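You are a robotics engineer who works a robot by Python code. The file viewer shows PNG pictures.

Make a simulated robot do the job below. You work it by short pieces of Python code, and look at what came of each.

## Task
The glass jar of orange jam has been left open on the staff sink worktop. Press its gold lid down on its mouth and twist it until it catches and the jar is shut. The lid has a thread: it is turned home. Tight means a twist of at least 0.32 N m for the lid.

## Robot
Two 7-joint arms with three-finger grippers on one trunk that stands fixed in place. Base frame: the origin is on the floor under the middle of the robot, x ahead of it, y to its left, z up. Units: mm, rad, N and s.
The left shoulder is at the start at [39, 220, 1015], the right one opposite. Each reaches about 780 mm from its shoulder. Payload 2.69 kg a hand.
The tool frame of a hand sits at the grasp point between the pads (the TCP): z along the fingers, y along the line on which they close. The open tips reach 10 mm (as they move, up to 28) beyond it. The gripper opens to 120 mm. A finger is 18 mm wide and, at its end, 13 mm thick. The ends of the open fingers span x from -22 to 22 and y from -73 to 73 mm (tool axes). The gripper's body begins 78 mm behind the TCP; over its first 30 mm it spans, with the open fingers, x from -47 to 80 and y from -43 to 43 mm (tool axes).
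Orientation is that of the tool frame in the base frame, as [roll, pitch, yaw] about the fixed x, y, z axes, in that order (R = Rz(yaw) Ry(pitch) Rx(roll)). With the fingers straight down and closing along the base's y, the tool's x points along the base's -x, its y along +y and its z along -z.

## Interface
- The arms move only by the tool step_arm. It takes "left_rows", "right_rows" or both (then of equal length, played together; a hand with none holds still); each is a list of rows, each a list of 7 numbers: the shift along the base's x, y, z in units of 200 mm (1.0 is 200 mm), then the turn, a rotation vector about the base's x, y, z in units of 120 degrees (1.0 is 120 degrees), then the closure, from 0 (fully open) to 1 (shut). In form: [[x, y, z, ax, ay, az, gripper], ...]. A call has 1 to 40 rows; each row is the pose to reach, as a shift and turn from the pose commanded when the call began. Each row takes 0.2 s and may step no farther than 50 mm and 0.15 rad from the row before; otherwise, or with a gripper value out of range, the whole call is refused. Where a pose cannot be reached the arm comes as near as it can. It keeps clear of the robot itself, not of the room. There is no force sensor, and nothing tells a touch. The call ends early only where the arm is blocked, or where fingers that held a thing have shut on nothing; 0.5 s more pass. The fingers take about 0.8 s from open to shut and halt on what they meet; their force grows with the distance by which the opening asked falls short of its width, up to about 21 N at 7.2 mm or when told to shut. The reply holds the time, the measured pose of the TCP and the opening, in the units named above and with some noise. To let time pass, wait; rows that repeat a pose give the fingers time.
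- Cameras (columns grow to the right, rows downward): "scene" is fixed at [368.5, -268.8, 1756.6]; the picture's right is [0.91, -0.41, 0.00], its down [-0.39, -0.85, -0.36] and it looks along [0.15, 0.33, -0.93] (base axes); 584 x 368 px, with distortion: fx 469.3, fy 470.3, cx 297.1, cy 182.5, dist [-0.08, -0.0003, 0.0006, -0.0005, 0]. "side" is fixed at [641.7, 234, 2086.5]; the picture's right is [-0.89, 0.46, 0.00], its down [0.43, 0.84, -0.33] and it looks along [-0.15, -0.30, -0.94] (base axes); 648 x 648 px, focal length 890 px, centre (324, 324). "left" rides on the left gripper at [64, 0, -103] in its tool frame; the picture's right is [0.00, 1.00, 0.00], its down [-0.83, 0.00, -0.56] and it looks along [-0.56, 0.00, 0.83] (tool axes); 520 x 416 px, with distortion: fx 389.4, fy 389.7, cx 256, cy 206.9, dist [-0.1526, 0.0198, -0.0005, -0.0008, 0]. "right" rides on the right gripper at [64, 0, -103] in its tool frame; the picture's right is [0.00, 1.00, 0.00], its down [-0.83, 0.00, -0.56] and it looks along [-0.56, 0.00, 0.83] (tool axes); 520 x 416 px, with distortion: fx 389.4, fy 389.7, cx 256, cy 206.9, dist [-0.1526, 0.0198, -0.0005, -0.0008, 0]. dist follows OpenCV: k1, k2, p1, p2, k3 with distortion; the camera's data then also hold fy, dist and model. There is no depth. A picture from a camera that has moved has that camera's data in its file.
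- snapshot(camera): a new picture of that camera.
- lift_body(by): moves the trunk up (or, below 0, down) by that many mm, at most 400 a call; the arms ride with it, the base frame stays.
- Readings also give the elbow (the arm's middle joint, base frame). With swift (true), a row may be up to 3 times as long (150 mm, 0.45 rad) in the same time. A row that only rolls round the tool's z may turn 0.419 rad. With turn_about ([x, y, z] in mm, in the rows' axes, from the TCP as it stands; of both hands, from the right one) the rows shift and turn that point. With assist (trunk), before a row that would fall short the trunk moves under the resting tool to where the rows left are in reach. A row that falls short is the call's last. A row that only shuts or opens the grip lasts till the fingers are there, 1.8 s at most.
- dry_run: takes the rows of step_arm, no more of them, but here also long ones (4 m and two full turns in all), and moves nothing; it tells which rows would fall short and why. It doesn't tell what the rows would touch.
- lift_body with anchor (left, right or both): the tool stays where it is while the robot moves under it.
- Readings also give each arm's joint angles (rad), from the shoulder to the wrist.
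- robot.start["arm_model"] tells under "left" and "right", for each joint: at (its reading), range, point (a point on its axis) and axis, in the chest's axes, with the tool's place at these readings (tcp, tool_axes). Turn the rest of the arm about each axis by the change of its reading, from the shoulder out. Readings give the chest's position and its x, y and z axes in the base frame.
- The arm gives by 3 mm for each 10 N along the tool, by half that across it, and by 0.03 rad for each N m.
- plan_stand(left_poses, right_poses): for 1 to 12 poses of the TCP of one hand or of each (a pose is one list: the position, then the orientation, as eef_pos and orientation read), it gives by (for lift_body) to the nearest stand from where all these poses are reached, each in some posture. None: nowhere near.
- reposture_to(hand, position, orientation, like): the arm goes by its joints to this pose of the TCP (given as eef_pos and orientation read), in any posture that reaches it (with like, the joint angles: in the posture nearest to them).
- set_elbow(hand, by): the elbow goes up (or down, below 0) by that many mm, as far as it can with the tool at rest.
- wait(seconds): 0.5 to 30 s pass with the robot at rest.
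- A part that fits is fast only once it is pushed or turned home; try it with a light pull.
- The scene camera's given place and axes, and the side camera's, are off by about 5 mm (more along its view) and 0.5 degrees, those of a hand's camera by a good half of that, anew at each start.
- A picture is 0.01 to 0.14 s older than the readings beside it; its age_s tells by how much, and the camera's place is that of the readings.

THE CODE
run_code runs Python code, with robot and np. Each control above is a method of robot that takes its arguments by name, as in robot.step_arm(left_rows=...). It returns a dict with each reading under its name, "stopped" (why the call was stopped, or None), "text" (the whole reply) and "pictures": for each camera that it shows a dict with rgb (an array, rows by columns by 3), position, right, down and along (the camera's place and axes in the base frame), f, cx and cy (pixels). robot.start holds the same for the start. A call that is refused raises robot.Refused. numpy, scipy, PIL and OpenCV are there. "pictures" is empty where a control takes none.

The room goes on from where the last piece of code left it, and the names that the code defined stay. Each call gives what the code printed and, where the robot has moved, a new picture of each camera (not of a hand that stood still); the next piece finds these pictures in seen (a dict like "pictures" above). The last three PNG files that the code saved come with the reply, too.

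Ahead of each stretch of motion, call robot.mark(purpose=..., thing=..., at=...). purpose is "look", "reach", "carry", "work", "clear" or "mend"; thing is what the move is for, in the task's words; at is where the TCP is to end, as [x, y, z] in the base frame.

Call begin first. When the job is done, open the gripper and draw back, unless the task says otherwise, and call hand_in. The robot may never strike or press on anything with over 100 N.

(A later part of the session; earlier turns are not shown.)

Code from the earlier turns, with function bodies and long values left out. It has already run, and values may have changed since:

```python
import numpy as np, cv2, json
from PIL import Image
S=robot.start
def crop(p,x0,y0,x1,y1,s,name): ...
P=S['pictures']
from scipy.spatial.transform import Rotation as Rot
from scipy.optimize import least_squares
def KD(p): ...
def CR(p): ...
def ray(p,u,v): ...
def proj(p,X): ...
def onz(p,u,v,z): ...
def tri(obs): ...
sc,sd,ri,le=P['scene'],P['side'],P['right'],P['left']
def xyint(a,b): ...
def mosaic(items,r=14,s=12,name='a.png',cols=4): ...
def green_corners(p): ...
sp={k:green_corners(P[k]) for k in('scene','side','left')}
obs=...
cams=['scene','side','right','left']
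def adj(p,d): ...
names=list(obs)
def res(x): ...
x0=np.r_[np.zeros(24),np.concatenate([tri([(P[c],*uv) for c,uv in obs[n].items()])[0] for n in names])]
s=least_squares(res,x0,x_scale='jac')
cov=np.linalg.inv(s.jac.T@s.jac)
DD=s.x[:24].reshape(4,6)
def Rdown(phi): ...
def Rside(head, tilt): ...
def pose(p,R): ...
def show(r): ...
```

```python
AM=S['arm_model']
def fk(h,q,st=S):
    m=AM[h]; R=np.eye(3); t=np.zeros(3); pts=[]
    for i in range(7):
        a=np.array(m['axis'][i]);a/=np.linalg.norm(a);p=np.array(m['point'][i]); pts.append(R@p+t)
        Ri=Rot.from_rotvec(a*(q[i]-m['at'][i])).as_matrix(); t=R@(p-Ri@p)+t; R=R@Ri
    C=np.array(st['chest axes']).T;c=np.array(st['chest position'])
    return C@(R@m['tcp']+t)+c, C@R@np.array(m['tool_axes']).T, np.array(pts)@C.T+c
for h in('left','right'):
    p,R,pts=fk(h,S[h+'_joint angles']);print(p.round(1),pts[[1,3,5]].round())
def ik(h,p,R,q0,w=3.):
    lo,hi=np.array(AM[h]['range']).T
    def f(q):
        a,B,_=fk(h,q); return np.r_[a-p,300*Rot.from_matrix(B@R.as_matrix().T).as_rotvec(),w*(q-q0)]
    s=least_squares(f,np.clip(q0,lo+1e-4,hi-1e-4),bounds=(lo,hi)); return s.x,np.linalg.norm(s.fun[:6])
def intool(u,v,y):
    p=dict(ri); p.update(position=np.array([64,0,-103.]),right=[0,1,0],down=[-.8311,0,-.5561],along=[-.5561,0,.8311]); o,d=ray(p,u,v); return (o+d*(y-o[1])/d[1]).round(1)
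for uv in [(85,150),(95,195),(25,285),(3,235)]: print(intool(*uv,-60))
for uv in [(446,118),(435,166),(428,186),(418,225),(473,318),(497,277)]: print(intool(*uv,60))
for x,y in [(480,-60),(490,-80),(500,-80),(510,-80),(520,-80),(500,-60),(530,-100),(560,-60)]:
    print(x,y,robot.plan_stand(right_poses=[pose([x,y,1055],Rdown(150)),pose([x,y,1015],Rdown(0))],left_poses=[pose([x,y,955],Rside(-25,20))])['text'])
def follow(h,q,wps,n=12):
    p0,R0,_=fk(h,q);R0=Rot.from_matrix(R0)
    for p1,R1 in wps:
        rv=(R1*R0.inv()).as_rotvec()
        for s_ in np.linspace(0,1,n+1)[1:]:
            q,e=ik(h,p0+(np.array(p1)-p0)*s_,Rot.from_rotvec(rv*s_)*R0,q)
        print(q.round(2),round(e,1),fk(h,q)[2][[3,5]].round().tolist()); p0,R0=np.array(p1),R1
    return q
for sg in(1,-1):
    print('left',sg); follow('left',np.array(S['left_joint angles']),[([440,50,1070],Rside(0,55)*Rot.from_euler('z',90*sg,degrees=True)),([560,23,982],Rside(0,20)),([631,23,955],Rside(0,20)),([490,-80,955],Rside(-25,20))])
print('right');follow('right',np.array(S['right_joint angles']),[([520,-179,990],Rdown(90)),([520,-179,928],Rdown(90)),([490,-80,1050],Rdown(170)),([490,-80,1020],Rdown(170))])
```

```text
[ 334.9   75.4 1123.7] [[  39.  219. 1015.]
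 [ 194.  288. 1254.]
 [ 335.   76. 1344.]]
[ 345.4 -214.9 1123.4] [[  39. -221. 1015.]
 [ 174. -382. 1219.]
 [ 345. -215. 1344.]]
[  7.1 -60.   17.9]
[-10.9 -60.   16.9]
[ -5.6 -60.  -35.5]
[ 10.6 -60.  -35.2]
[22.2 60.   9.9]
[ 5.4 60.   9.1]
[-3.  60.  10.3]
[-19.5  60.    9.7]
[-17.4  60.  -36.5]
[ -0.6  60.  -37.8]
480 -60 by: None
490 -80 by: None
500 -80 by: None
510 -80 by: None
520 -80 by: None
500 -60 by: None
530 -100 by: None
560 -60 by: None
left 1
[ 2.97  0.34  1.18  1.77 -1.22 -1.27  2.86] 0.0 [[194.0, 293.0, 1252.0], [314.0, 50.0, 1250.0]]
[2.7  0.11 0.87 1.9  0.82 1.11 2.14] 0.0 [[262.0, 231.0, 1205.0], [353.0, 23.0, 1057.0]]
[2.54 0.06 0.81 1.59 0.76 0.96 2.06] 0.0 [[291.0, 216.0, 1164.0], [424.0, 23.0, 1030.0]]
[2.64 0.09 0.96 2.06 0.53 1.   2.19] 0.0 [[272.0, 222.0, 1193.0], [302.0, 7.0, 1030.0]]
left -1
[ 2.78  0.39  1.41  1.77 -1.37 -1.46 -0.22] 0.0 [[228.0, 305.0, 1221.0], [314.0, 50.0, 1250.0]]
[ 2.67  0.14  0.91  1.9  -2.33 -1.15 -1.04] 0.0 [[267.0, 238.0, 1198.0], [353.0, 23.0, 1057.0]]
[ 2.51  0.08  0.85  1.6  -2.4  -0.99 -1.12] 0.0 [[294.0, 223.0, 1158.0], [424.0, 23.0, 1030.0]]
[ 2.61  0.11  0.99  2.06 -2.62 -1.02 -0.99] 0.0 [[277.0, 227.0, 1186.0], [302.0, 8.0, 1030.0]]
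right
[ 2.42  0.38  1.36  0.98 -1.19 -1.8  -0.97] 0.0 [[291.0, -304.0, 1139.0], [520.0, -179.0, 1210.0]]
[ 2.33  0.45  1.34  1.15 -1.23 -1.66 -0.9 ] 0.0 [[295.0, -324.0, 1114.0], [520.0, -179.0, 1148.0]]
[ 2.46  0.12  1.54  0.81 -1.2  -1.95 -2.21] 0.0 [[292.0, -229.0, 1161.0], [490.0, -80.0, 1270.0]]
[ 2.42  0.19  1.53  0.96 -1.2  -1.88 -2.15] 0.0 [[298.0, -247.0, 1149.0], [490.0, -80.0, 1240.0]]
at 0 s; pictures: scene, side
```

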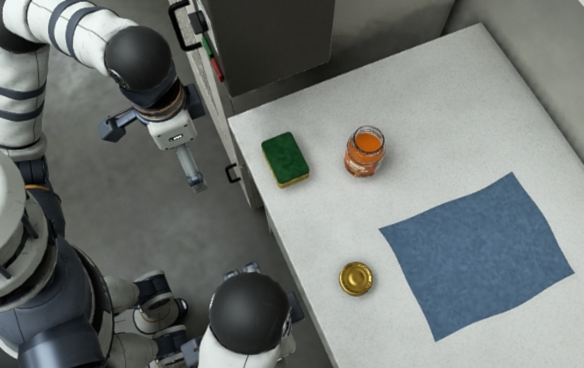

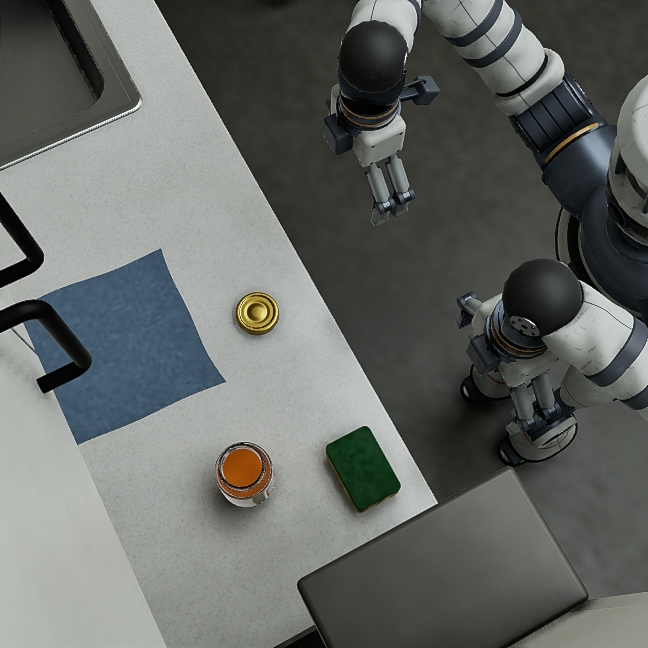

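```python
for x,y in [(480,-60),(490,-80),(510,-80),(480,-120),(500,-150),(520,-180),(540,-180)]:
    print(x,y,[robot.plan_stand(right_poses=[pose([x,y,z],Rdown(ph))])['text'] for z,ph in[(1055,150),(1040,150),(1040,0),(1018,150),(1018,0)]],[robot.plan_stand(left_poses=[pose([x,y,955],Rside(h,20))])['text'] for h in(-25,-45)])
print([robot.plan_stand(left_poses=[pose([631,23,955],Rside(h,20))])['text'] for h in(10,0,-10,-25)])
from scipy.interpolate import PchipInterpolator
from scipy.spatial.transform import RotationSpline
cmd={h:[np.array(S[h+'_eef_pos']),Rot.from_euler('xyz',S[h+'_orientation']),0.] for h in('left','right')}
def torows(h,tr):
    p0,R0,_=cmd[h]; out=[];prev=np.zeros(3)
    for p,R,g in tr:
        rv=(R*R0.inv()).as_rotvec(); a=np.linalg.norm(rv)
        if a>1e-9:
            rv=min([rv*(a+2*np.pi*k)/a for k in(-1,0,1)],key=lambda v:np.linalg.norm(v-prev))
        prev=rv; out.append([float(v) for v in np.r_[(np.array(p)-p0)/200,rv/np.radians(120),g]])
    return out
def lin(h,wps):
    p0,R0,g0=cmd[h];tr=[]
    for p1,R1,g1,n in wps:
        p1=np.array(p1,float);rv=(R1*R0.inv()).as_rotvec()
        for s_ in np.linspace(0,1,n+1)[1:]: tr.append((p0+(p1-p0)*s_,Rot.from_rotvec(rv*s_)*R0,g0+(g1-g0)*s_))
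        p0,R0,g0=p1,R1,g1
    return tr
r=robot.dry_run(right_rows=torows('right',lin('right',[([520,-179,990],Rdown(90),0,2),([520,-179,928],Rdown(90),0,1),([490,-80,1050],Rdown(200),0,2),([490,-80,1020],Rdown(200),0,1)])));print({k:v for k,v in r.items() if k!='pictures'})
for sg in(1,-1):
    show(robot.dry_run(left_rows=torows('left',lin('left',[([440,50,1070],Rside(0,55)*Rot.from_euler('z',90*sg,degrees=True),0,12),([560,23,982],Rside(0,20),0,12),([631,23,955],Rside(0,20),0,2),([490,-80,955],Rside(-25,20),0,4)]))))
```

```text
480 -60 ['by: None', 'by: 0.0', 'by: 0.0', 'by: 0.0', 'by: 0.0'] ['by: 0.0', 'by: 0.0']
490 -80 ['by: None', 'by: 0.0', 'by: 0.0', 'by: 0.0', 'by: 0.0'] ['by: 0.0', 'by: 0.0']
510 -80 ['by: None', 'by: None', 'by: None', 'by: None', 'by: None'] ['by: 0.0', 'by: 0.0']
480 -120 ['by: 0.0', 'by: 0.0', 'by: 0.0', 'by: 0.0', 'by: 0.0'] ['by: 0.0', 'by: 0.0']
500 -150 ['by: 0.0', 'by: 0.0', 'by: 0.0', 'by: 0.0', 'by: 0.0'] ['by: 0.0', 'by: 0.0']
520 -180 ['by: None', 'by: None', 'by: None', 'by: 0.0', 'by: 0.0'] ['by: 0.0', 'by: 0.0']
540 -180 ['by: None', 'by: None', 'by: None', 'by: None', 'by: None'] ['by: 0.0', 'by: 0.0']
['by: 0.0', 'by: 0.0', 'by: 0.0', 'by: 0.0']
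{'stopped': None, 'text': 'every row is in reach', 'every row is in reach': ''}
left hand would fall short: row 14, 15, 16, 17, 18, 19, 20, 21, 22, 23, 24, 25, 26, 27, 28, 29, 30 (row 14: joint 1, 7 at its end (1 is at the shoulder); short by 12.0 mm and 0.14 rad; another posture of the arm reaches the last pose; with assist the robot looks for a place from which the rows are in reach)
every row is in reach
at 0 s; pictures: scene, side
```

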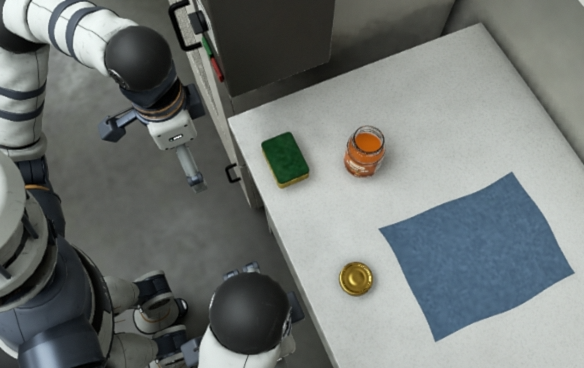

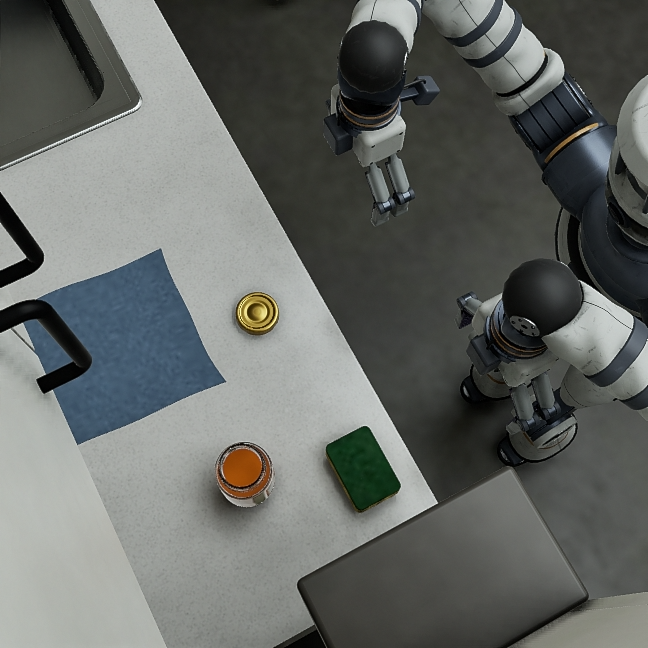

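```python
def ease(n,a=0.2):
    t=np.linspace(0,1,n+1)[1:]; v=1/(1-a)
    return np.where(t<a,v*t*t/(2*a),np.where(t>1-a,1-v*(1-t)**2/(2*a),v*(t-a/2)))
LOG=[]
def go(dry=False,check=True,quiet=False,**tr):
    n=max(len(t) for t in tr.values()); tr={h:list(t)+[t[-1]]*(n-len(t)) for h,t in tr.items()}
    kw={h+'_rows':torows(h,t) for h,t in tr.items()}
    if dry or check:
        d=robot.dry_run(**kw)['text']
        if dry or 'every row is in reach' not in d: print('DRY',d); return None
    r=robot.step_arm(**kw); LOG.append(r)
    for h,t in tr.items(): cmd[h]=[np.array(t[-1][0],float),t[-1][1],t[-1][2]]
    if not quiet or r['stopped']: print(r['text'])
    for h in ('left','right'): print(h,'err',(np.array(r[h+'_eef_pos'])-cmd[h][0]).round(1),(Rot.from_euler('xyz',r[h+'_orientation'])*cmd[h][1].inv()).as_rotvec().round(4),r[h+'_opening'])
    return r
def bez(pts,s):
    pts=[np.array(p,float) for p in pts]
    while len(pts)>1: pts=[a+(b-a)*s for a,b in zip(pts,pts[1:])]
    return pts[0]
E=ease(28,0.15)
L=[(bez([cmd['left'][0],[440,35,1060],[550,23,985]],s),Rside(0,90-70*s)*Rot.from_euler('z',-180*(1-s),degrees=True),0.) for s in E]
Rr=[(bez([cmd['right'][0],[490,-185,1070],[520,-179,980]],s),Rdown(130*s),0.3*s) for s in E]
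robot.mark(purpose='reach',thing='jar of orange jam (left hand) and its gold lid (right hand)',at=[550,23,985])
r=go(left=L,right=Rr)
```

```text
time_s: 6.2
left_eef_pos: [551.4, 23.9, 985.2]
left_orientation: [-3.133, -1.222, -0.01]
left_opening: 120.1
left_joint angles: [2.628, 0.188, 0.993, 1.934, -2.349, -1.229, -1.096]
left_elbow: [275.4, 252.1, 1187.6]
right_eef_pos: [519.3, -181.4, 981.9]
right_orientation: [3.141, 0.0, -0.876]
right_opening: 83.8
right_joint angles: [2.438, 0.394, 1.295, 1.019, -1.141, -1.752, -1.665]
right_elbow: [288.1, -306.5, 1139.2]
left joints allow a turn about the tool's z of: [2.269, -4.887]
right joints allow a turn about the tool's z of: [5.411, -1.396]
trunk travel left (down, up): [-382.0, 56.0]
chest position: [21.0, 0.1, 1021.2]
chest axes: [[0.9332, 0.0, -0.3594], [0.0, 1.0, 0.0], [0.3594, 0.0, 0.9332]]
left err [1.4 0.9 0.2] [ 0.0029 -0.0003 -0.0019] 120.1
right err [-0.7 -2.4  1.9] [-0.0004  0.0005 -0.0033] 83.8
at 6 s; pictures: scene, right, left, side
```

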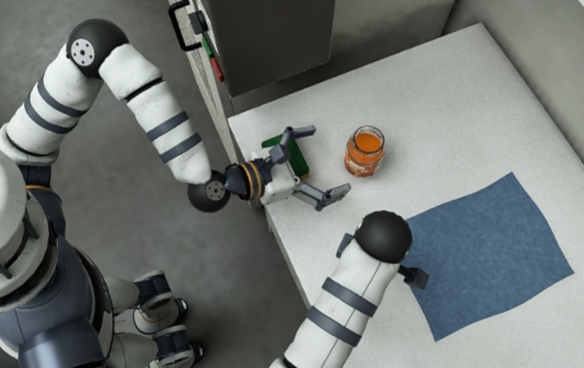

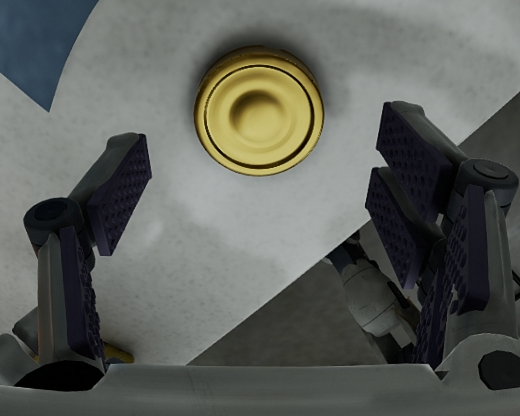

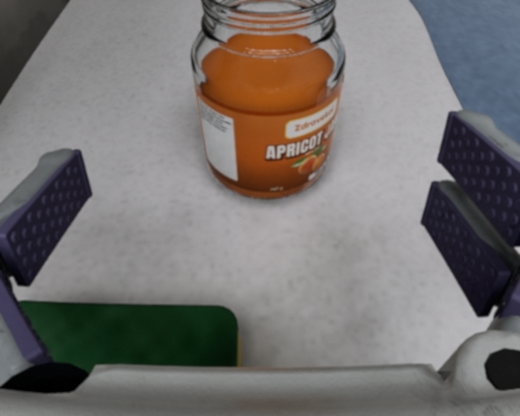

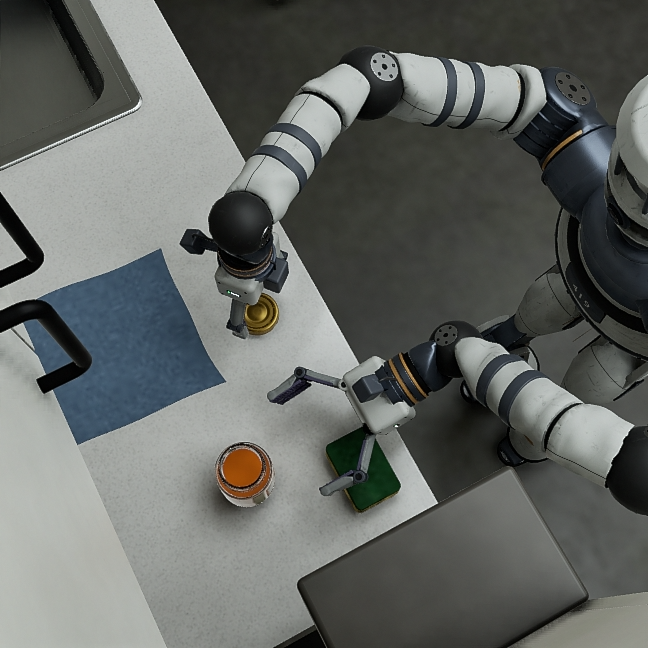

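```python
def avg(cam,n=6):
    rs=[robot.snapshot(camera=cam) for _ in range(n)]; ps=[r['pictures'][cam] for r in rs]
    p=dict(ps[0]); p['rgb']=np.mean([q['rgb'] for q in ps],0).round().astype(np.uint8)
    for k in('position','right','down','along'): p[k]=np.mean([q[k] for q in ps],0)
    p['sd']=np.std([q['position'] for q in ps],0); p['rs']=rs
    return p
def meanpose(h,rs): return np.mean([r[h+'_eef_pos'] for r in rs],0),Rot.from_euler('xyz',[r[h+'_orientation'] for r in rs]).mean()
r1=avg('right');l1=avg('left');print(r1['sd'],r1['rs'][0]['text'])
try:
    for h in('left','right'):
        p,R=meanpose(h,r1['rs']+l1['rs']);print(h,p,p-cmd[h][0],(R*cmd[h][1].inv()).as_rotvec())
except Exception as e: print(e)
crop(r1,170,25,350,195,7,'a.png');crop(l1,170,0,370,215,6,'b.png');crop(r1,20,80,500,310,3,'c.png')
```

```text
[0.00000000e+00 0.00000000e+00 2.27373675e-13] taken
'left_eef_pos'
at 6 s; pictures: a.png, b.png, c.png
```

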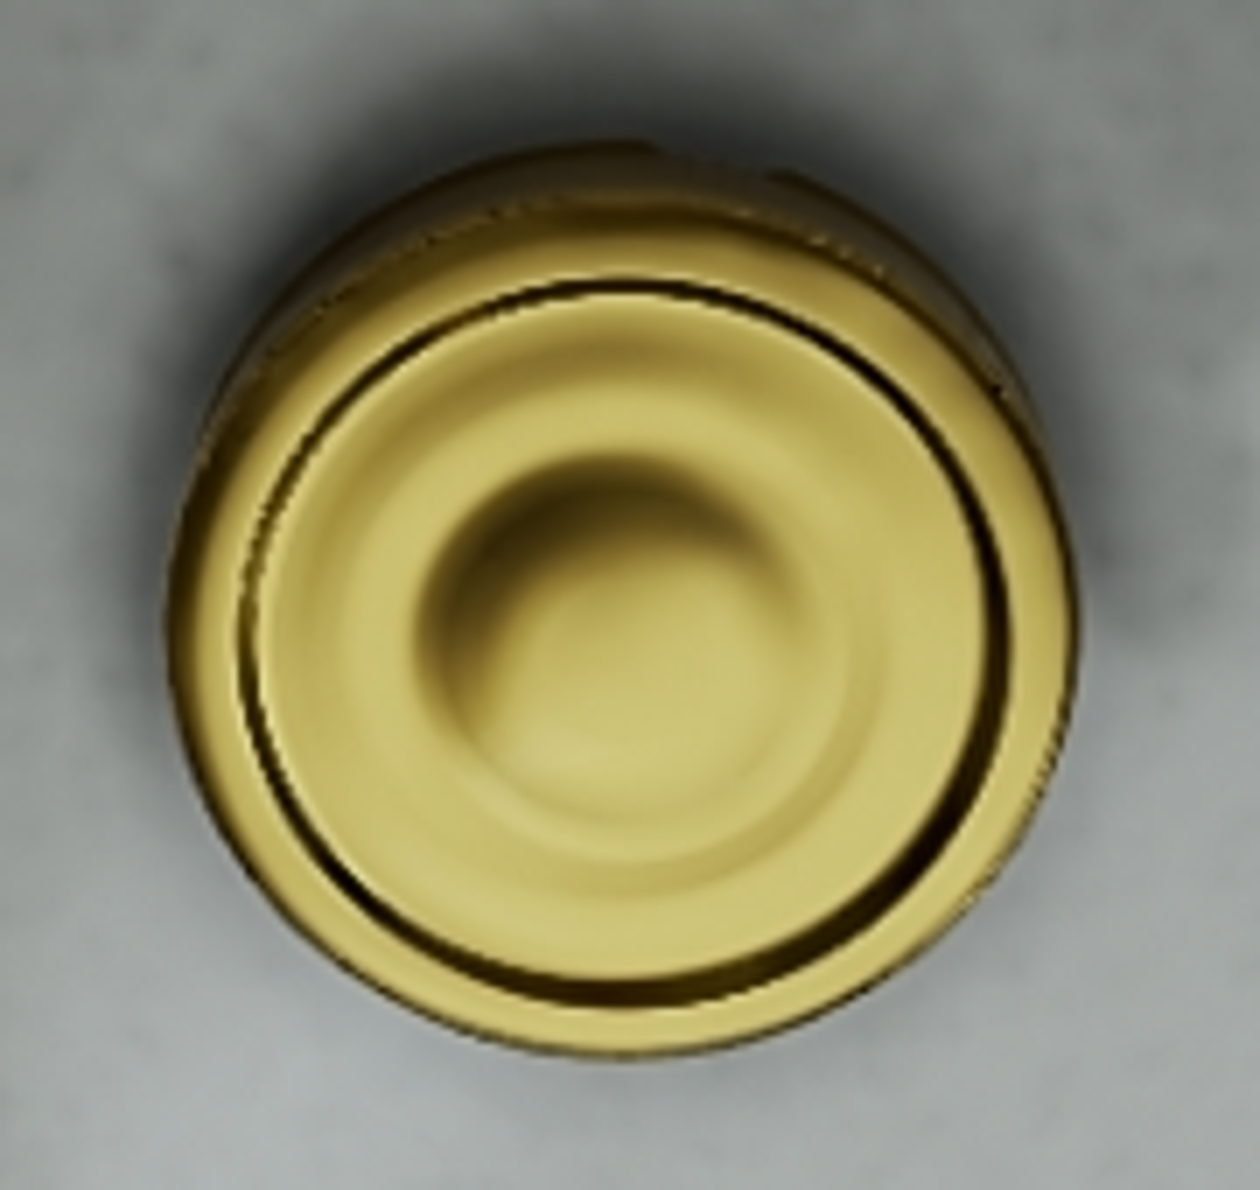

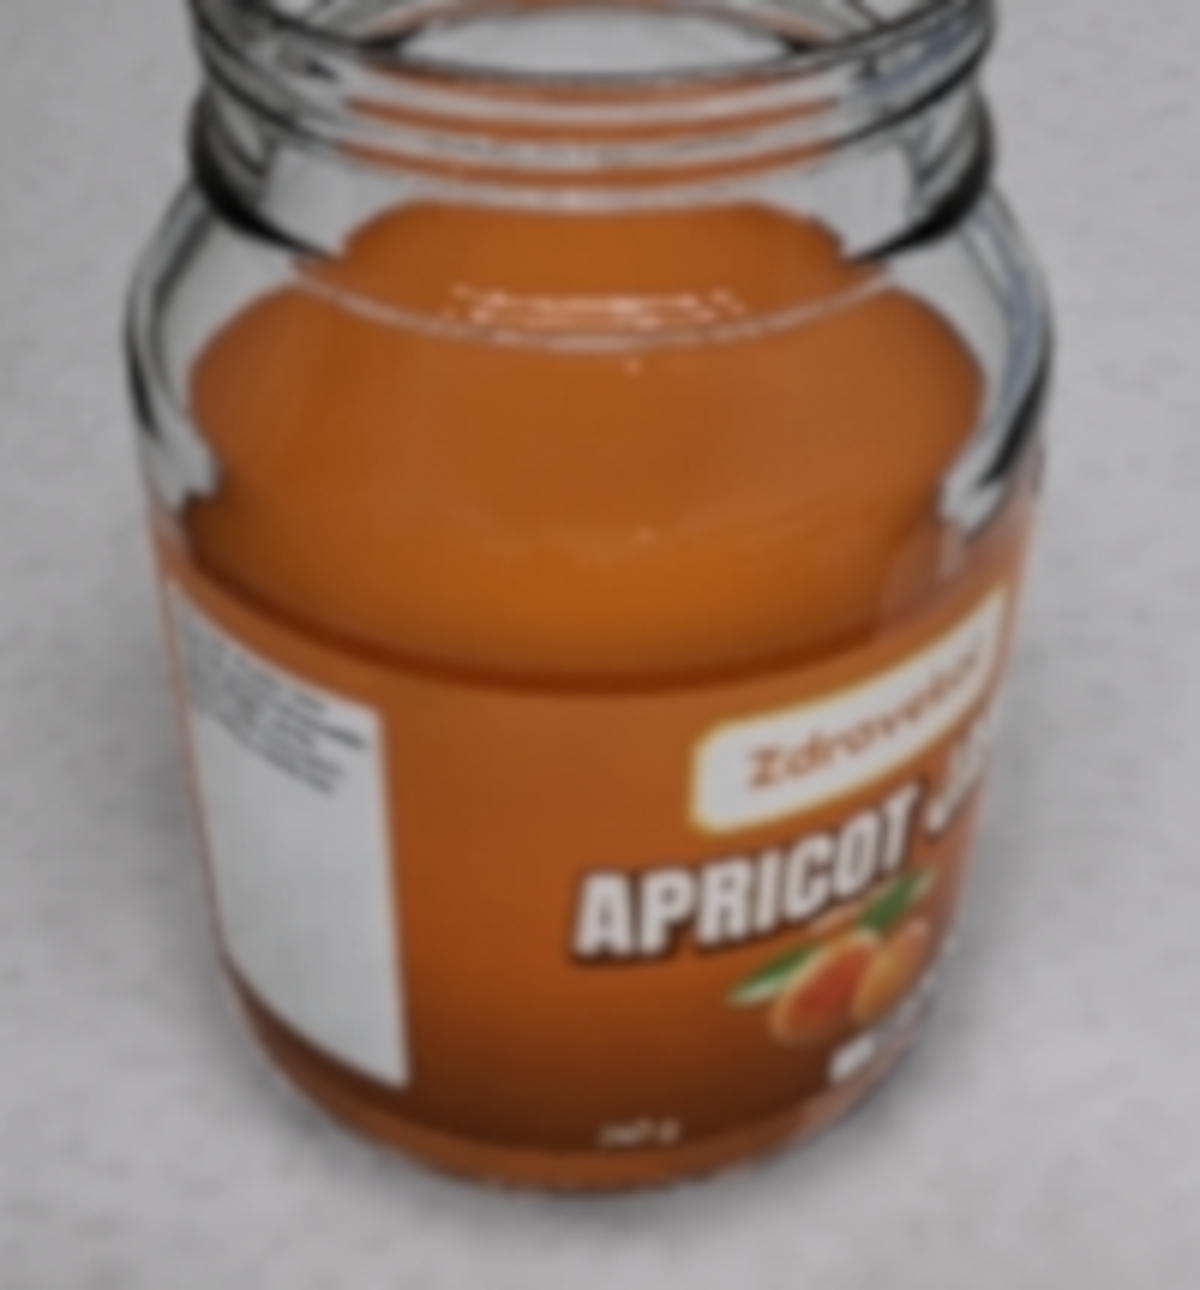

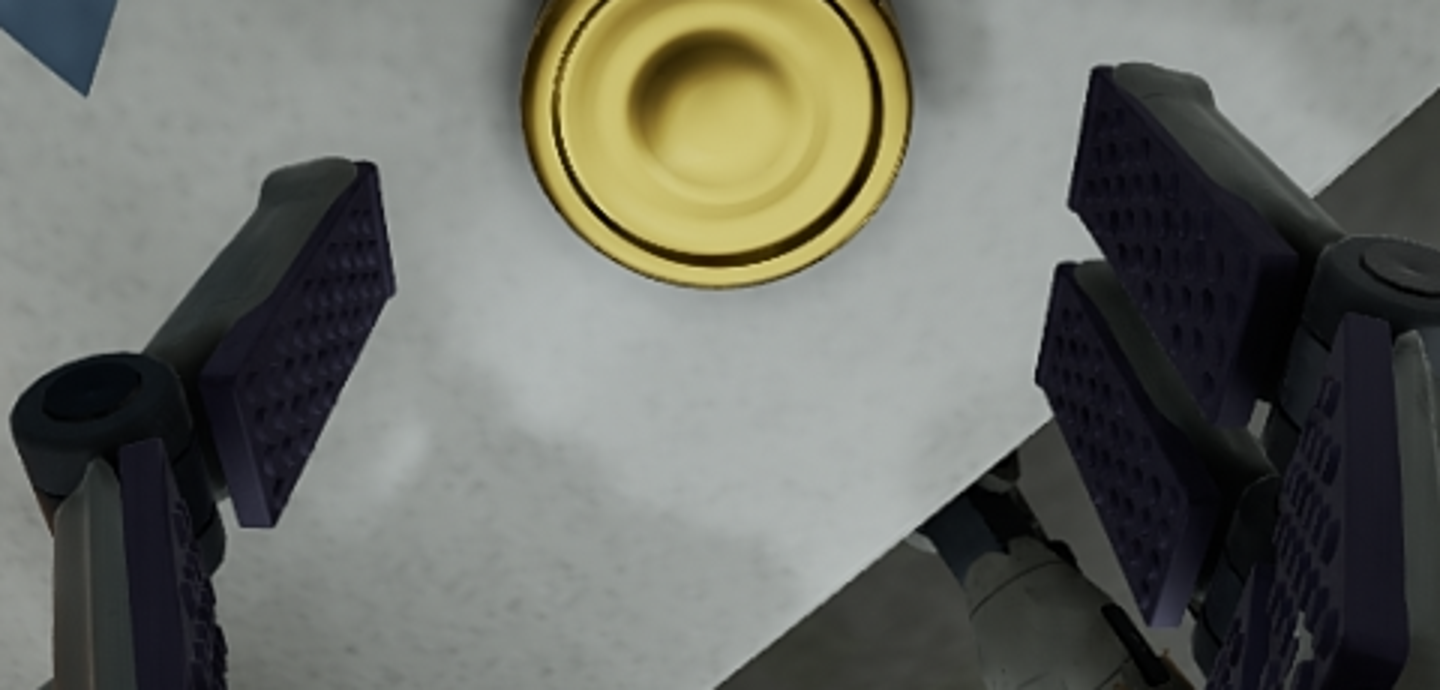

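```python
mosaic([(ri,85,150),(ri,95,195),(ri,446,118),(ri,435,166),(ri,428,186),(ri,418,225),(r1,49,112),(r1,145,134),(l1,80,150),(l1,91,195),(l1,449,113),(l1,438,162),(l1,432,183),(l1,421,223),(le,224,298),(le,221,328)],r=12,s=12)
print(r1['position'],l1['position'],seen['right']['position'],r['pictures'].keys())
for h,p in(('right',r1),('left',l1)):
    print(np.array(r[h+'_eef_pos'])+Rot.from_euler('xyz',r[h+'_orientation']).apply([64,0,-103]), fk(h,r[h+'_joint angles'],r)[0])
```

```text
[ 560.  -228.5 1082.9] [ 474.6   23.1 1080.9] [ 560.  -228.5 1082.9] dict_keys([])
[ 560.32154814 -230.52470167 1084.89998191] [ 519.43114682 -180.05132882  980.37729694]
[ 476.47371722   23.76421112 1080.54691243] [550.94317613  24.01065936 984.37544087]
at 6 s; pictures: a.png
```

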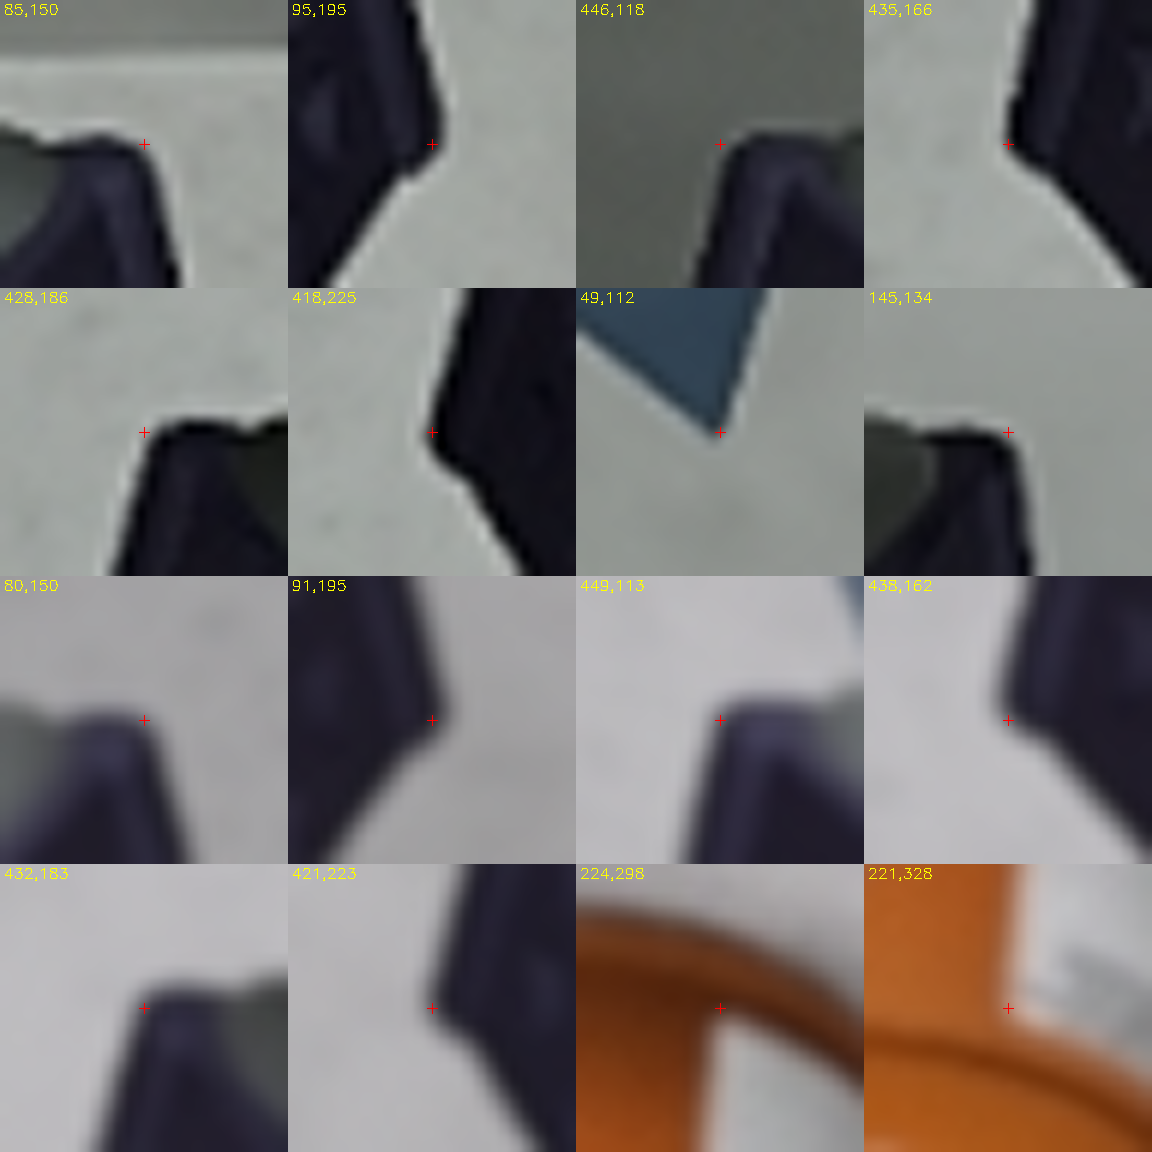

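```python
MC=np.array([[0,1,0],[-.8311,0,-.5561],[-.5561,0,.8311]]); PC=np.array([64,0,-103.])
def handcam(p,pos,R):
    q=dict(p); q['position']=np.array(pos)+R.apply(PC); q['right'],q['down'],q['along']=R.apply(MC); return q
def toolest(h,rd,p):
    Rc=Rot.from_matrix(CR(p).T@MC); pc=p['position']-Rc.apply(PC)
    Rr_=Rot.from_euler('xyz',rd[h+'_orientation']); pf,Rf,_=fk(h,rd[h+'_joint angles'],rd)
    return np.mean([pc,rd[h+'_eef_pos'],pf],0),Rot.concatenate([Rc,Rr_,Rot.from_matrix(Rf)]).mean()
I3=Rot.identity()
V={'sc':('scene',sc),'sd':('side',sd),'r0':('right',handcam(ri,*toolest('right',S,ri))),'l0':('left',handcam(le,*toolest('left',S,le))),
 'r1':('right',handcam(r1,*toolest('right',r,r1))),'l1':('left',handcam(l1,*toolest('left',r,l1)))}
for h,p in(('right',r1),('left',l1)): print(h,toolest(h,r,p)[0]-cmd[h][0])
TC=handcam(ri,np.zeros(3),I3)
ren={'scene':'sc','side':'sd','right':'r0','left':'l0'}
OB={n:{ren[c]:uv for c,uv in o.items()} for n,o in obs.items()}
OB['A']['r1']=(48.9,112.8); del OB['L']['r0']
OB['W1']={'l0':(223.6,298.2),'l1':(170+409/6,1088/6)}
OB['W2']={'l0':(220.8,328.4),'l1':(170+380/6,714/6)}
c7=lambda L:[(170+a/7,25+b/7) for a,b in L]; c5=lambda L:[(240+a/5,180+b/5) for a,b in L]; c6=lambda L:[(170+a/6,b/6) for a,b in L]
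lidtop={'r1':c7([(164,620),(188,770),(260,895),(400,1008),(620,1061),(830,1017),(980,900),(1062,750),(1082,630)]),'r0':c5([(107,260),(150,338),(253,373),(350,342),(400,260)])}
lidbot={'r1':c7([(620,140),(480,165),(340,250),(850,205),(950,290)]),'r0':c5([(255,99),(180,115),(130,158),(330,119),(372,158)])}
jarsil={'l1':c6([(150,530),(185,760),(218,960),(1034,530),(990,780),(955,970)]),'l0':[(150+a/6,170+b/6) for a,b in[(195,850),(165,1000),(554,850),(548,1020)]]}
fing=[('right',120,[(85,150),(96,194.5),(446.7,117.7),(434.8,166),(428.8,185.5),(417.5,225.5)]),
('left',120,[(80.3,150),(92,195),(449,112),(437.5,161.5),(432,182),(420.3,222.7)]),
('right',83.9,[(145.3,134.4),(152,177.7),(384,103),(376,149),(372,168.7),(365,207.3)])]
names=list(OB); hv=[k for k in V if k[0] in'rl']
def unpack(x): return x[:24].reshape(4,6),x[24:24+6*len(hv)].reshape(-1,6),x[24+6*len(hv):-6].reshape(-1,3),x[-6:]
def res(x):
    D,Nn,X,(w,t0,t1,rl,hl,rj)=unpack(x); o=[]; X=dict(zip(names,X))
    W={k:adj(p,D[cams.index(c)]+(Nn[hv.index(k)] if k in hv else 0)) for k,(c,p) in V.items()}
    for n in names:
        for k,uv in OB[n].items(): o+=list((proj(W[k],X[n])[0]-uv)/0.5)
    for i in range(4):
        k=1 if i<2 else .55
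        o+=list(D[i,:3]/(np.array([3.5,3.5,6])*k))+list(D[i,3:]/(np.radians(.35)*k))
    o+=list(Nn[:,:3].ravel()/.6)+list(Nn[:,3:].ravel()/.0015)
    zt=X['C'][2]; o+=[(X['A'][2]-X['B'][2])/.5,(X['A'][2]-1-zt)/1]
    for k,L_ in lidtop.items(): o+=[(np.linalg.norm(onz(W[k],*uv,X['L'][2]-1.5)[:2]-X['L'][:2])-rl)/.4 for uv in L_]
    for k,L_ in lidbot.items(): o+=[(np.linalg.norm(onz(W[k],*uv,zt+.3)[:2]-X['L'][:2])-rl-hl)/.4 for uv in L_]
    for k,L_ in jarsil.items():
        for uv in L_:
            a,d=ray(W[k],*uv); n=np.array([-d[1],d[0]]);n/=np.linalg.norm(n); o.append((abs(n@(X['J'][:2]-a[:2]))-rj)/.5)
    for c,op,L_ in fing:
        t=t0 if op>100 else t1; y=op/2
        F=[[w,-y,t],[-w,-y,t],[13+w,y,t],[13-w,y,t],[-13+w,y,t],[-13-w,y,t]]
        o+=list((proj(adj(TC,D[cams.index(c)]),F)-L_).ravel()/1.)
    o+=[(w-8.7)/.4,(t0-9.7)/.6,(hl-.3)/.5]
    return np.array(o)
x0=np.r_[np.zeros(24+6*len(hv)),np.concatenate([tri([(V[k][1],*uv) for k,uv in OB[n].items()])[0] for n in names]),8.7,10,20,29,0,37]
s=least_squares(res,x0,x_scale='jac'); sdv=np.sqrt(np.diag(np.linalg.inv(s.jac.T@s.jac)))
DD,Nn,X,ex=unpack(s.x); print(s.cost,len(s.fun)-len(s.x));print(np.c_[DD[:,:3],np.degrees(DD[:,3:])].round(2))
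for n,a,b in zip(names,X,unpack(sdv)[2]): print(n,a.round(1),b.round(1))
print(ex.round(2),sdv[-6:].round(2)); print(s.fun[-39:].round(1)); print(Nn.round(3))
```

```text
right [-0.8825725  -1.32051633  0.75200373]
left [0.62091008 0.88964704 0.04180562]
23.490204313834674 87
[[-1.64 -1.1   0.83  0.11 -0.21 -0.16]
 [ 0.6   0.02  3.98 -0.29  0.43  0.13]
 [-1.87  1.39 -3.7  -0.27 -0.03 -0.36]
 [-1.17  2.16 -0.77 -0.13 -0.21  0.19]]
A [ 600.4 -113.3  909.6] [0.7 0.6 1. ]
B [ 597.5 -336.   909.6] [1.  0.9 1.1]
C [427.9 221.1 908.1] [0.9 1.  1.1]
S [495.   79.7 939.5] [1.  0.6 1.5]
L [ 520.1 -180.3  924. ] [0.5 0.5 1.1]
J [ 633.2   19.7 1010. ] [1.  0.5 2.2]
W1 [603.1  35.5 923.6] [2.9 0.6 3.2]
W2 [599.6  35.4 969.1] [3.3 0.6 2.8]
[ 8.86  9.51 21.65 29.33  0.07 35.82] [0.09 0.49 0.62 0.23 0.29 0.23]
[ 0.2  0.6  0.1  0.2  0.3 -0.5 -0.3 -0.7  0.1  0.2  0.  -0.1  0.1 -0.2
  0.2 -0.2  0.6 -0.3 -0.3 -0.2 -0.3  0.3  0.1  0.4  0.   0.9 -0.1  0.3
 -0.3 -0.6 -0.3 -0.3  0.1 -0.1 -0.2  0.1  0.4 -0.3 -0.5]
[[ 0.168  0.463 -0.244 -0.001  0.    -0.   ]
 [-0.305  0.023 -0.211 -0.    -0.001  0.   ]
 [ 0.02  -0.167  0.033  0.    -0.     0.   ]
 [-0.192  0.421  0.304 -0.001 -0.    -0.   ]]
at 6 s; pictures: none, as the robot has not moved
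```

```python
DC={c:DD[i].copy() for i,c in enumerate(cams)}; XX=dict(zip(names,X)); ZT=XX['C'][2]
W={k:adj(p,DC[c]+(Nn[hv.index(k)] if k in hv else 0)) for k,(c,p) in V.items()}
def box(a,b): return np.array([[x,y,z] for x in(a[0],b[0]) for y in(a[1],b[1]) for z in(a[2],b[2])],float)
parts={'body':box([-27,-43,-125],[27,43,-78]),'dark':box([-47,-18,-125],[-27,18,-88])}
def overlay(p,lines,x0,y0,x1,y1,s,name):
    im=cv2.resize(p['rgb'][y0:y1,x0:x1],None,fx=s,fy=s,interpolation=cv2.INTER_CUBIC).copy()
    for L_ in lines:
        uv=(proj(p,L_)-[x0,y0])*s; cv2.polylines(im,[np.clip(uv,-5000,5000).round().astype(np.int32)],False,(0,255,255),1)
    Image.fromarray(im).save(name)
def edges(B): return [B[[i,i^k]] for i in range(8) for k in(1,2,4) if i<i^k]
def circ(c,rad,R=None):
    a=np.linspace(0,2*np.pi,73); C=np.c_[rad*np.cos(a),rad*np.sin(a),0*a]; return (C if R is None else R.apply(C))+c
tp,tR=toolest('right',S,ri)
overlay(W['sd'],sum([edges(tR.apply(B)+tp) for B in parts.values()],[]),310,60,450,230,6,'a.png')
J=XX['J']
overlay(W['l1'],[circ([J[0],J[1],z],rr) for z,rr in[(1011,26),(997,28),(983,35.8),(916,35.8)]],170,0,370,215,6,'b.png')
overlay(W['sc'],[circ([J[0],J[1],z],rr) for z,rr in[(1011,26),(916,35.8)]],330,110,400,190,12,'c.png')
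```

```text
at 6 s; pictures: a.png, b.png, c.png
```

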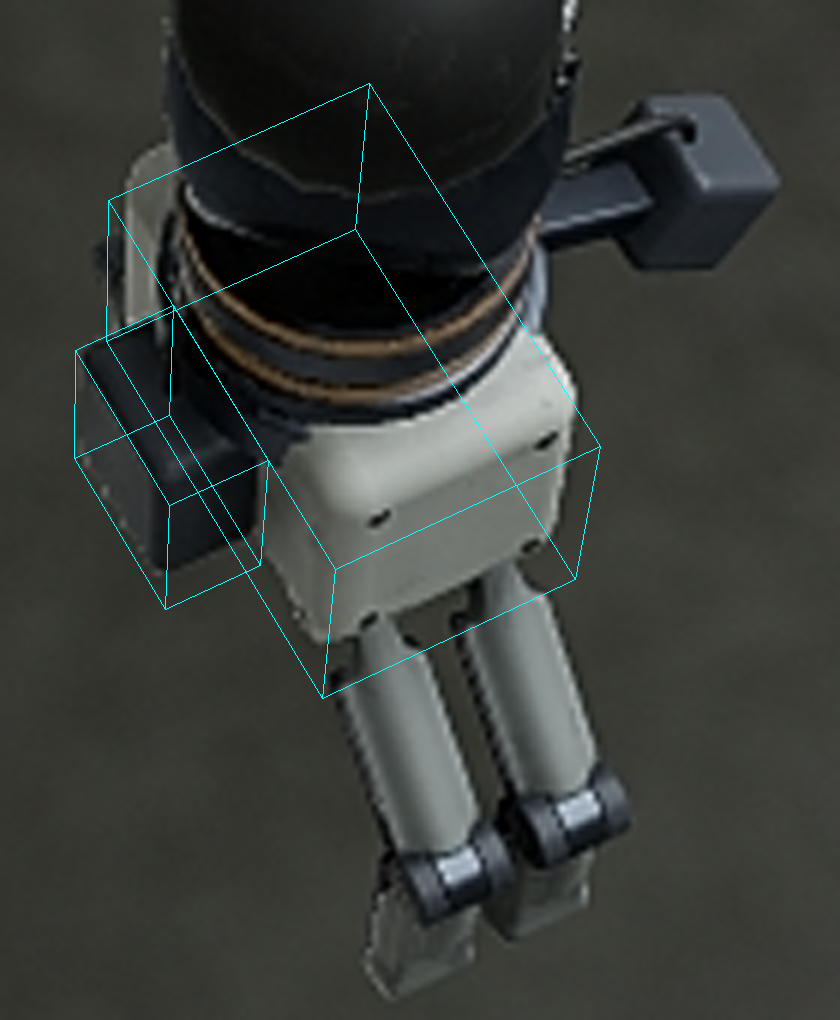

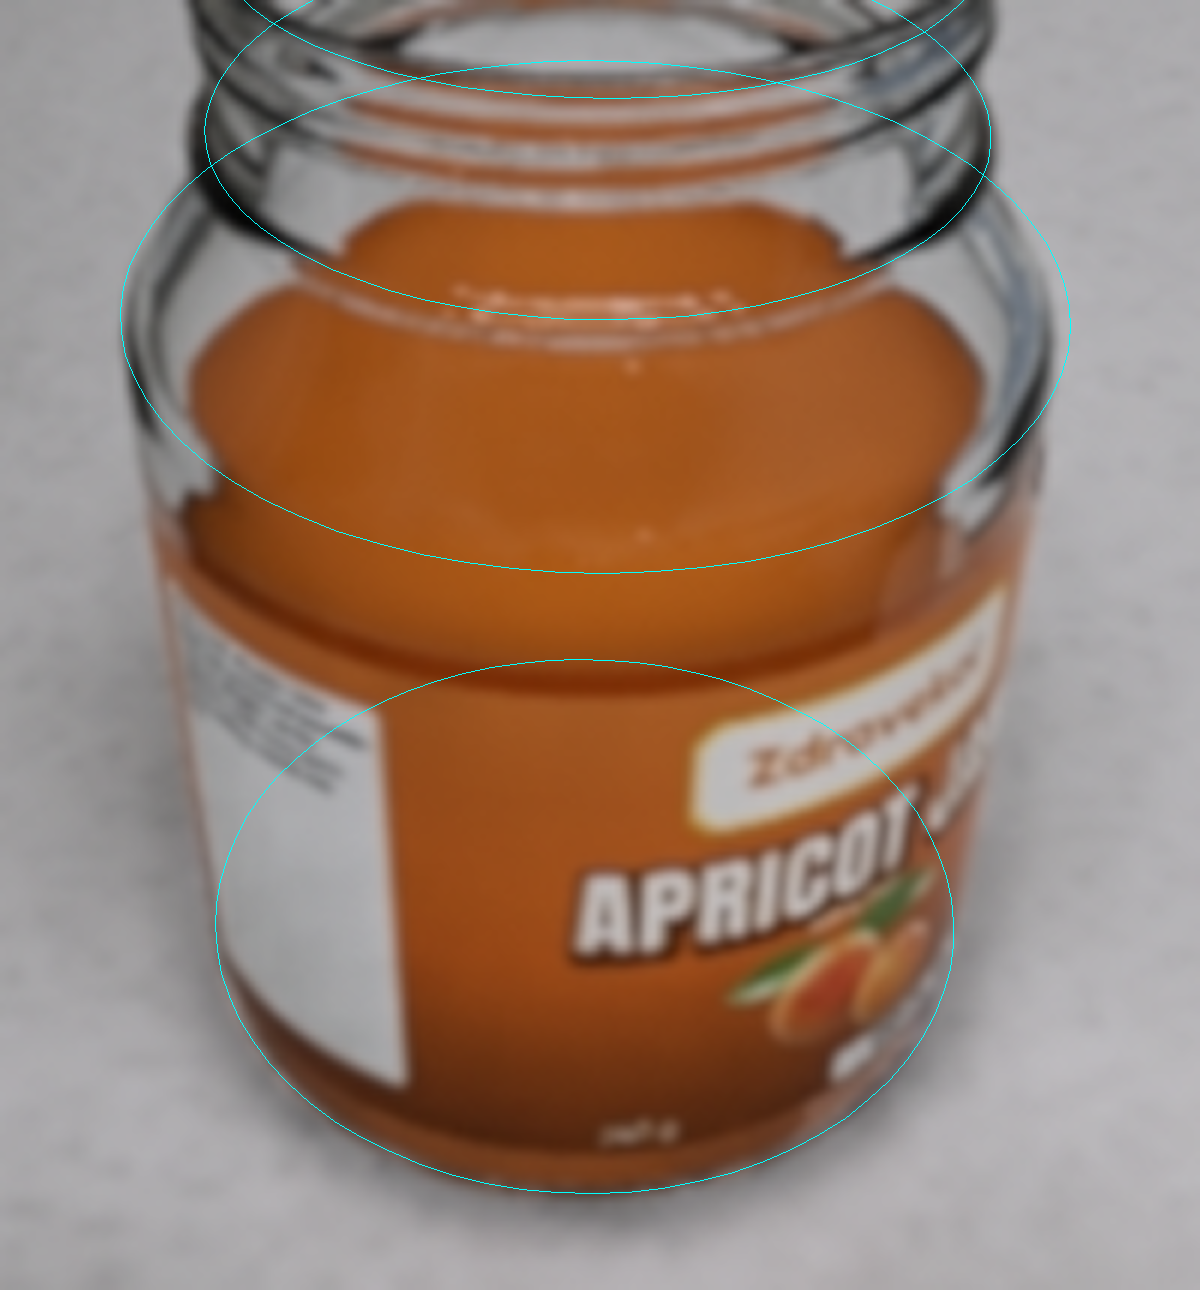

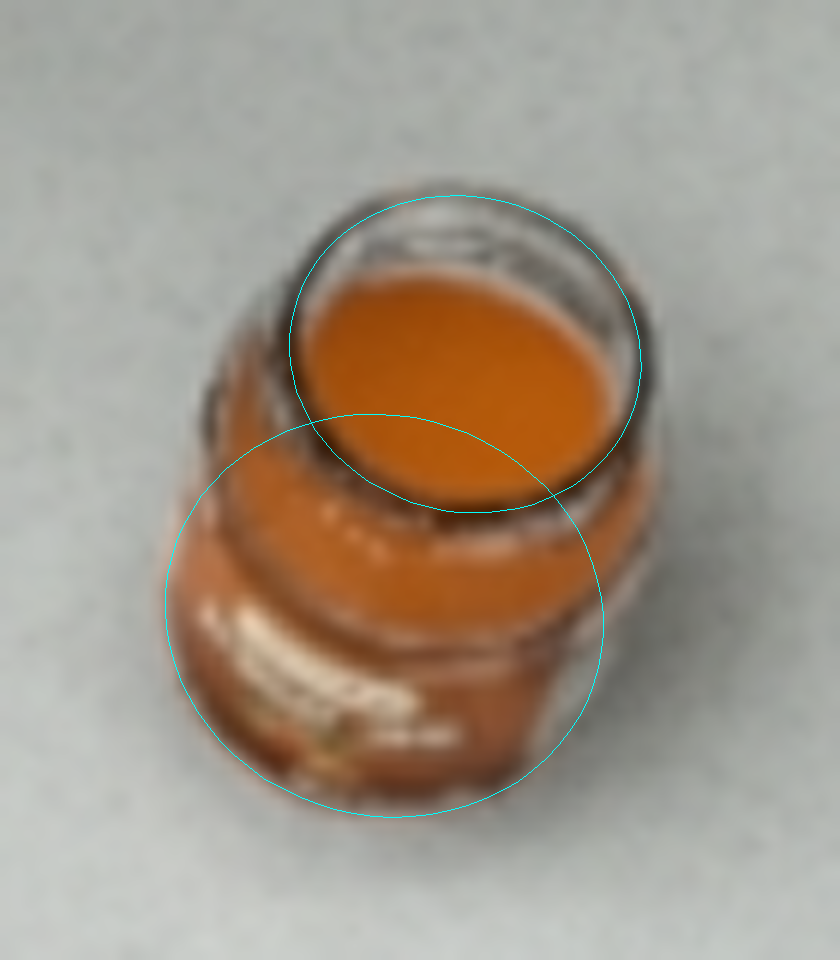

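```python
def dense(B):
    return np.vstack([np.linspace(e[0],e[1],25) for e in edges(B)])
HP=np.vstack([dense(B) for B in list(parts.values())+[box([-36,-30,-250],[36,30,-125]),box([-12,-75,-78],[12,-30,20]),box([-25,30,-78],[25,75,20])]])
def spclear(tr):
    lo,hi=np.array([461,31,908]),np.array([529,129,940]); o=[]
    for p,R,g in tr:
        X=R.apply(HP)+p; o.append(np.linalg.norm(np.maximum(0,np.maximum(lo-X,X-hi)),axis=1).min())
    return np.round(o)
E=ease(10,0.3)
GL=np.array([627.6,18.3,953.])
L=[(bez([cmd['left'][0],[590,15,975],GL],s),Rside(8*min(1,s*1.4),20-4*s),0.17*s) for s in E]
Rr=[(bez([cmd['right'][0],[521,-179,960],[521,-179,937.2]],s),Rdown(130+15*s),0.3+0.06*s) for s in E]
c=spclear(L);print(c)
if c.min()>=7:
    robot.mark(purpose='reach',thing='jar of orange jam (left hand) and its gold lid (right hand)',at=GL.tolist())
    r=go(left=L,right=Rr)
```

```text
[31. 28. 25. 20. 15. 12. 10.  9.  8.  8.]
time_s: 8.6
left_eef_pos: [627.5, 17.2, 951.9]
left_orientation: [3.14, -1.291, 0.144]
left_opening: 100.6
left_joint angles: [2.436, 0.0, 0.906, 1.522, -2.396, -1.206, -1.084]
left_elbow: [305.4, 196.8, 1137.7]
right_eef_pos: [520.0, -179.5, 937.1]
right_orientation: [-3.141, -0.002, -0.612]
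right_opening: 78.0
right_joint angles: [2.353, 0.447, 1.326, 1.138, -1.211, -1.676, -1.868]
right_elbow: [293.3, -322.8, 1120.9]
left joints allow a turn about the tool's z of: [2.269, -4.538]
right joints allow a turn about the tool's z of: [5.76, -1.047]
trunk travel left (down, up): [-382.0, 56.0]
chest position: [21.0, 0.1, 1021.4]
chest axes: [[0.9333, 0.0, -0.359], [0.0, 1.0, 0.0], [0.359, 0.0, 0.9333]]
left err [-0.1 -1.1 -1.1] [-0.0005  0.0005  0.0028] 100.6
right err [-1.  -0.5 -0.1] [-0.0007 -0.002  -0.0011] 78.0
at 9 s; pictures: scene, right, left, side
```

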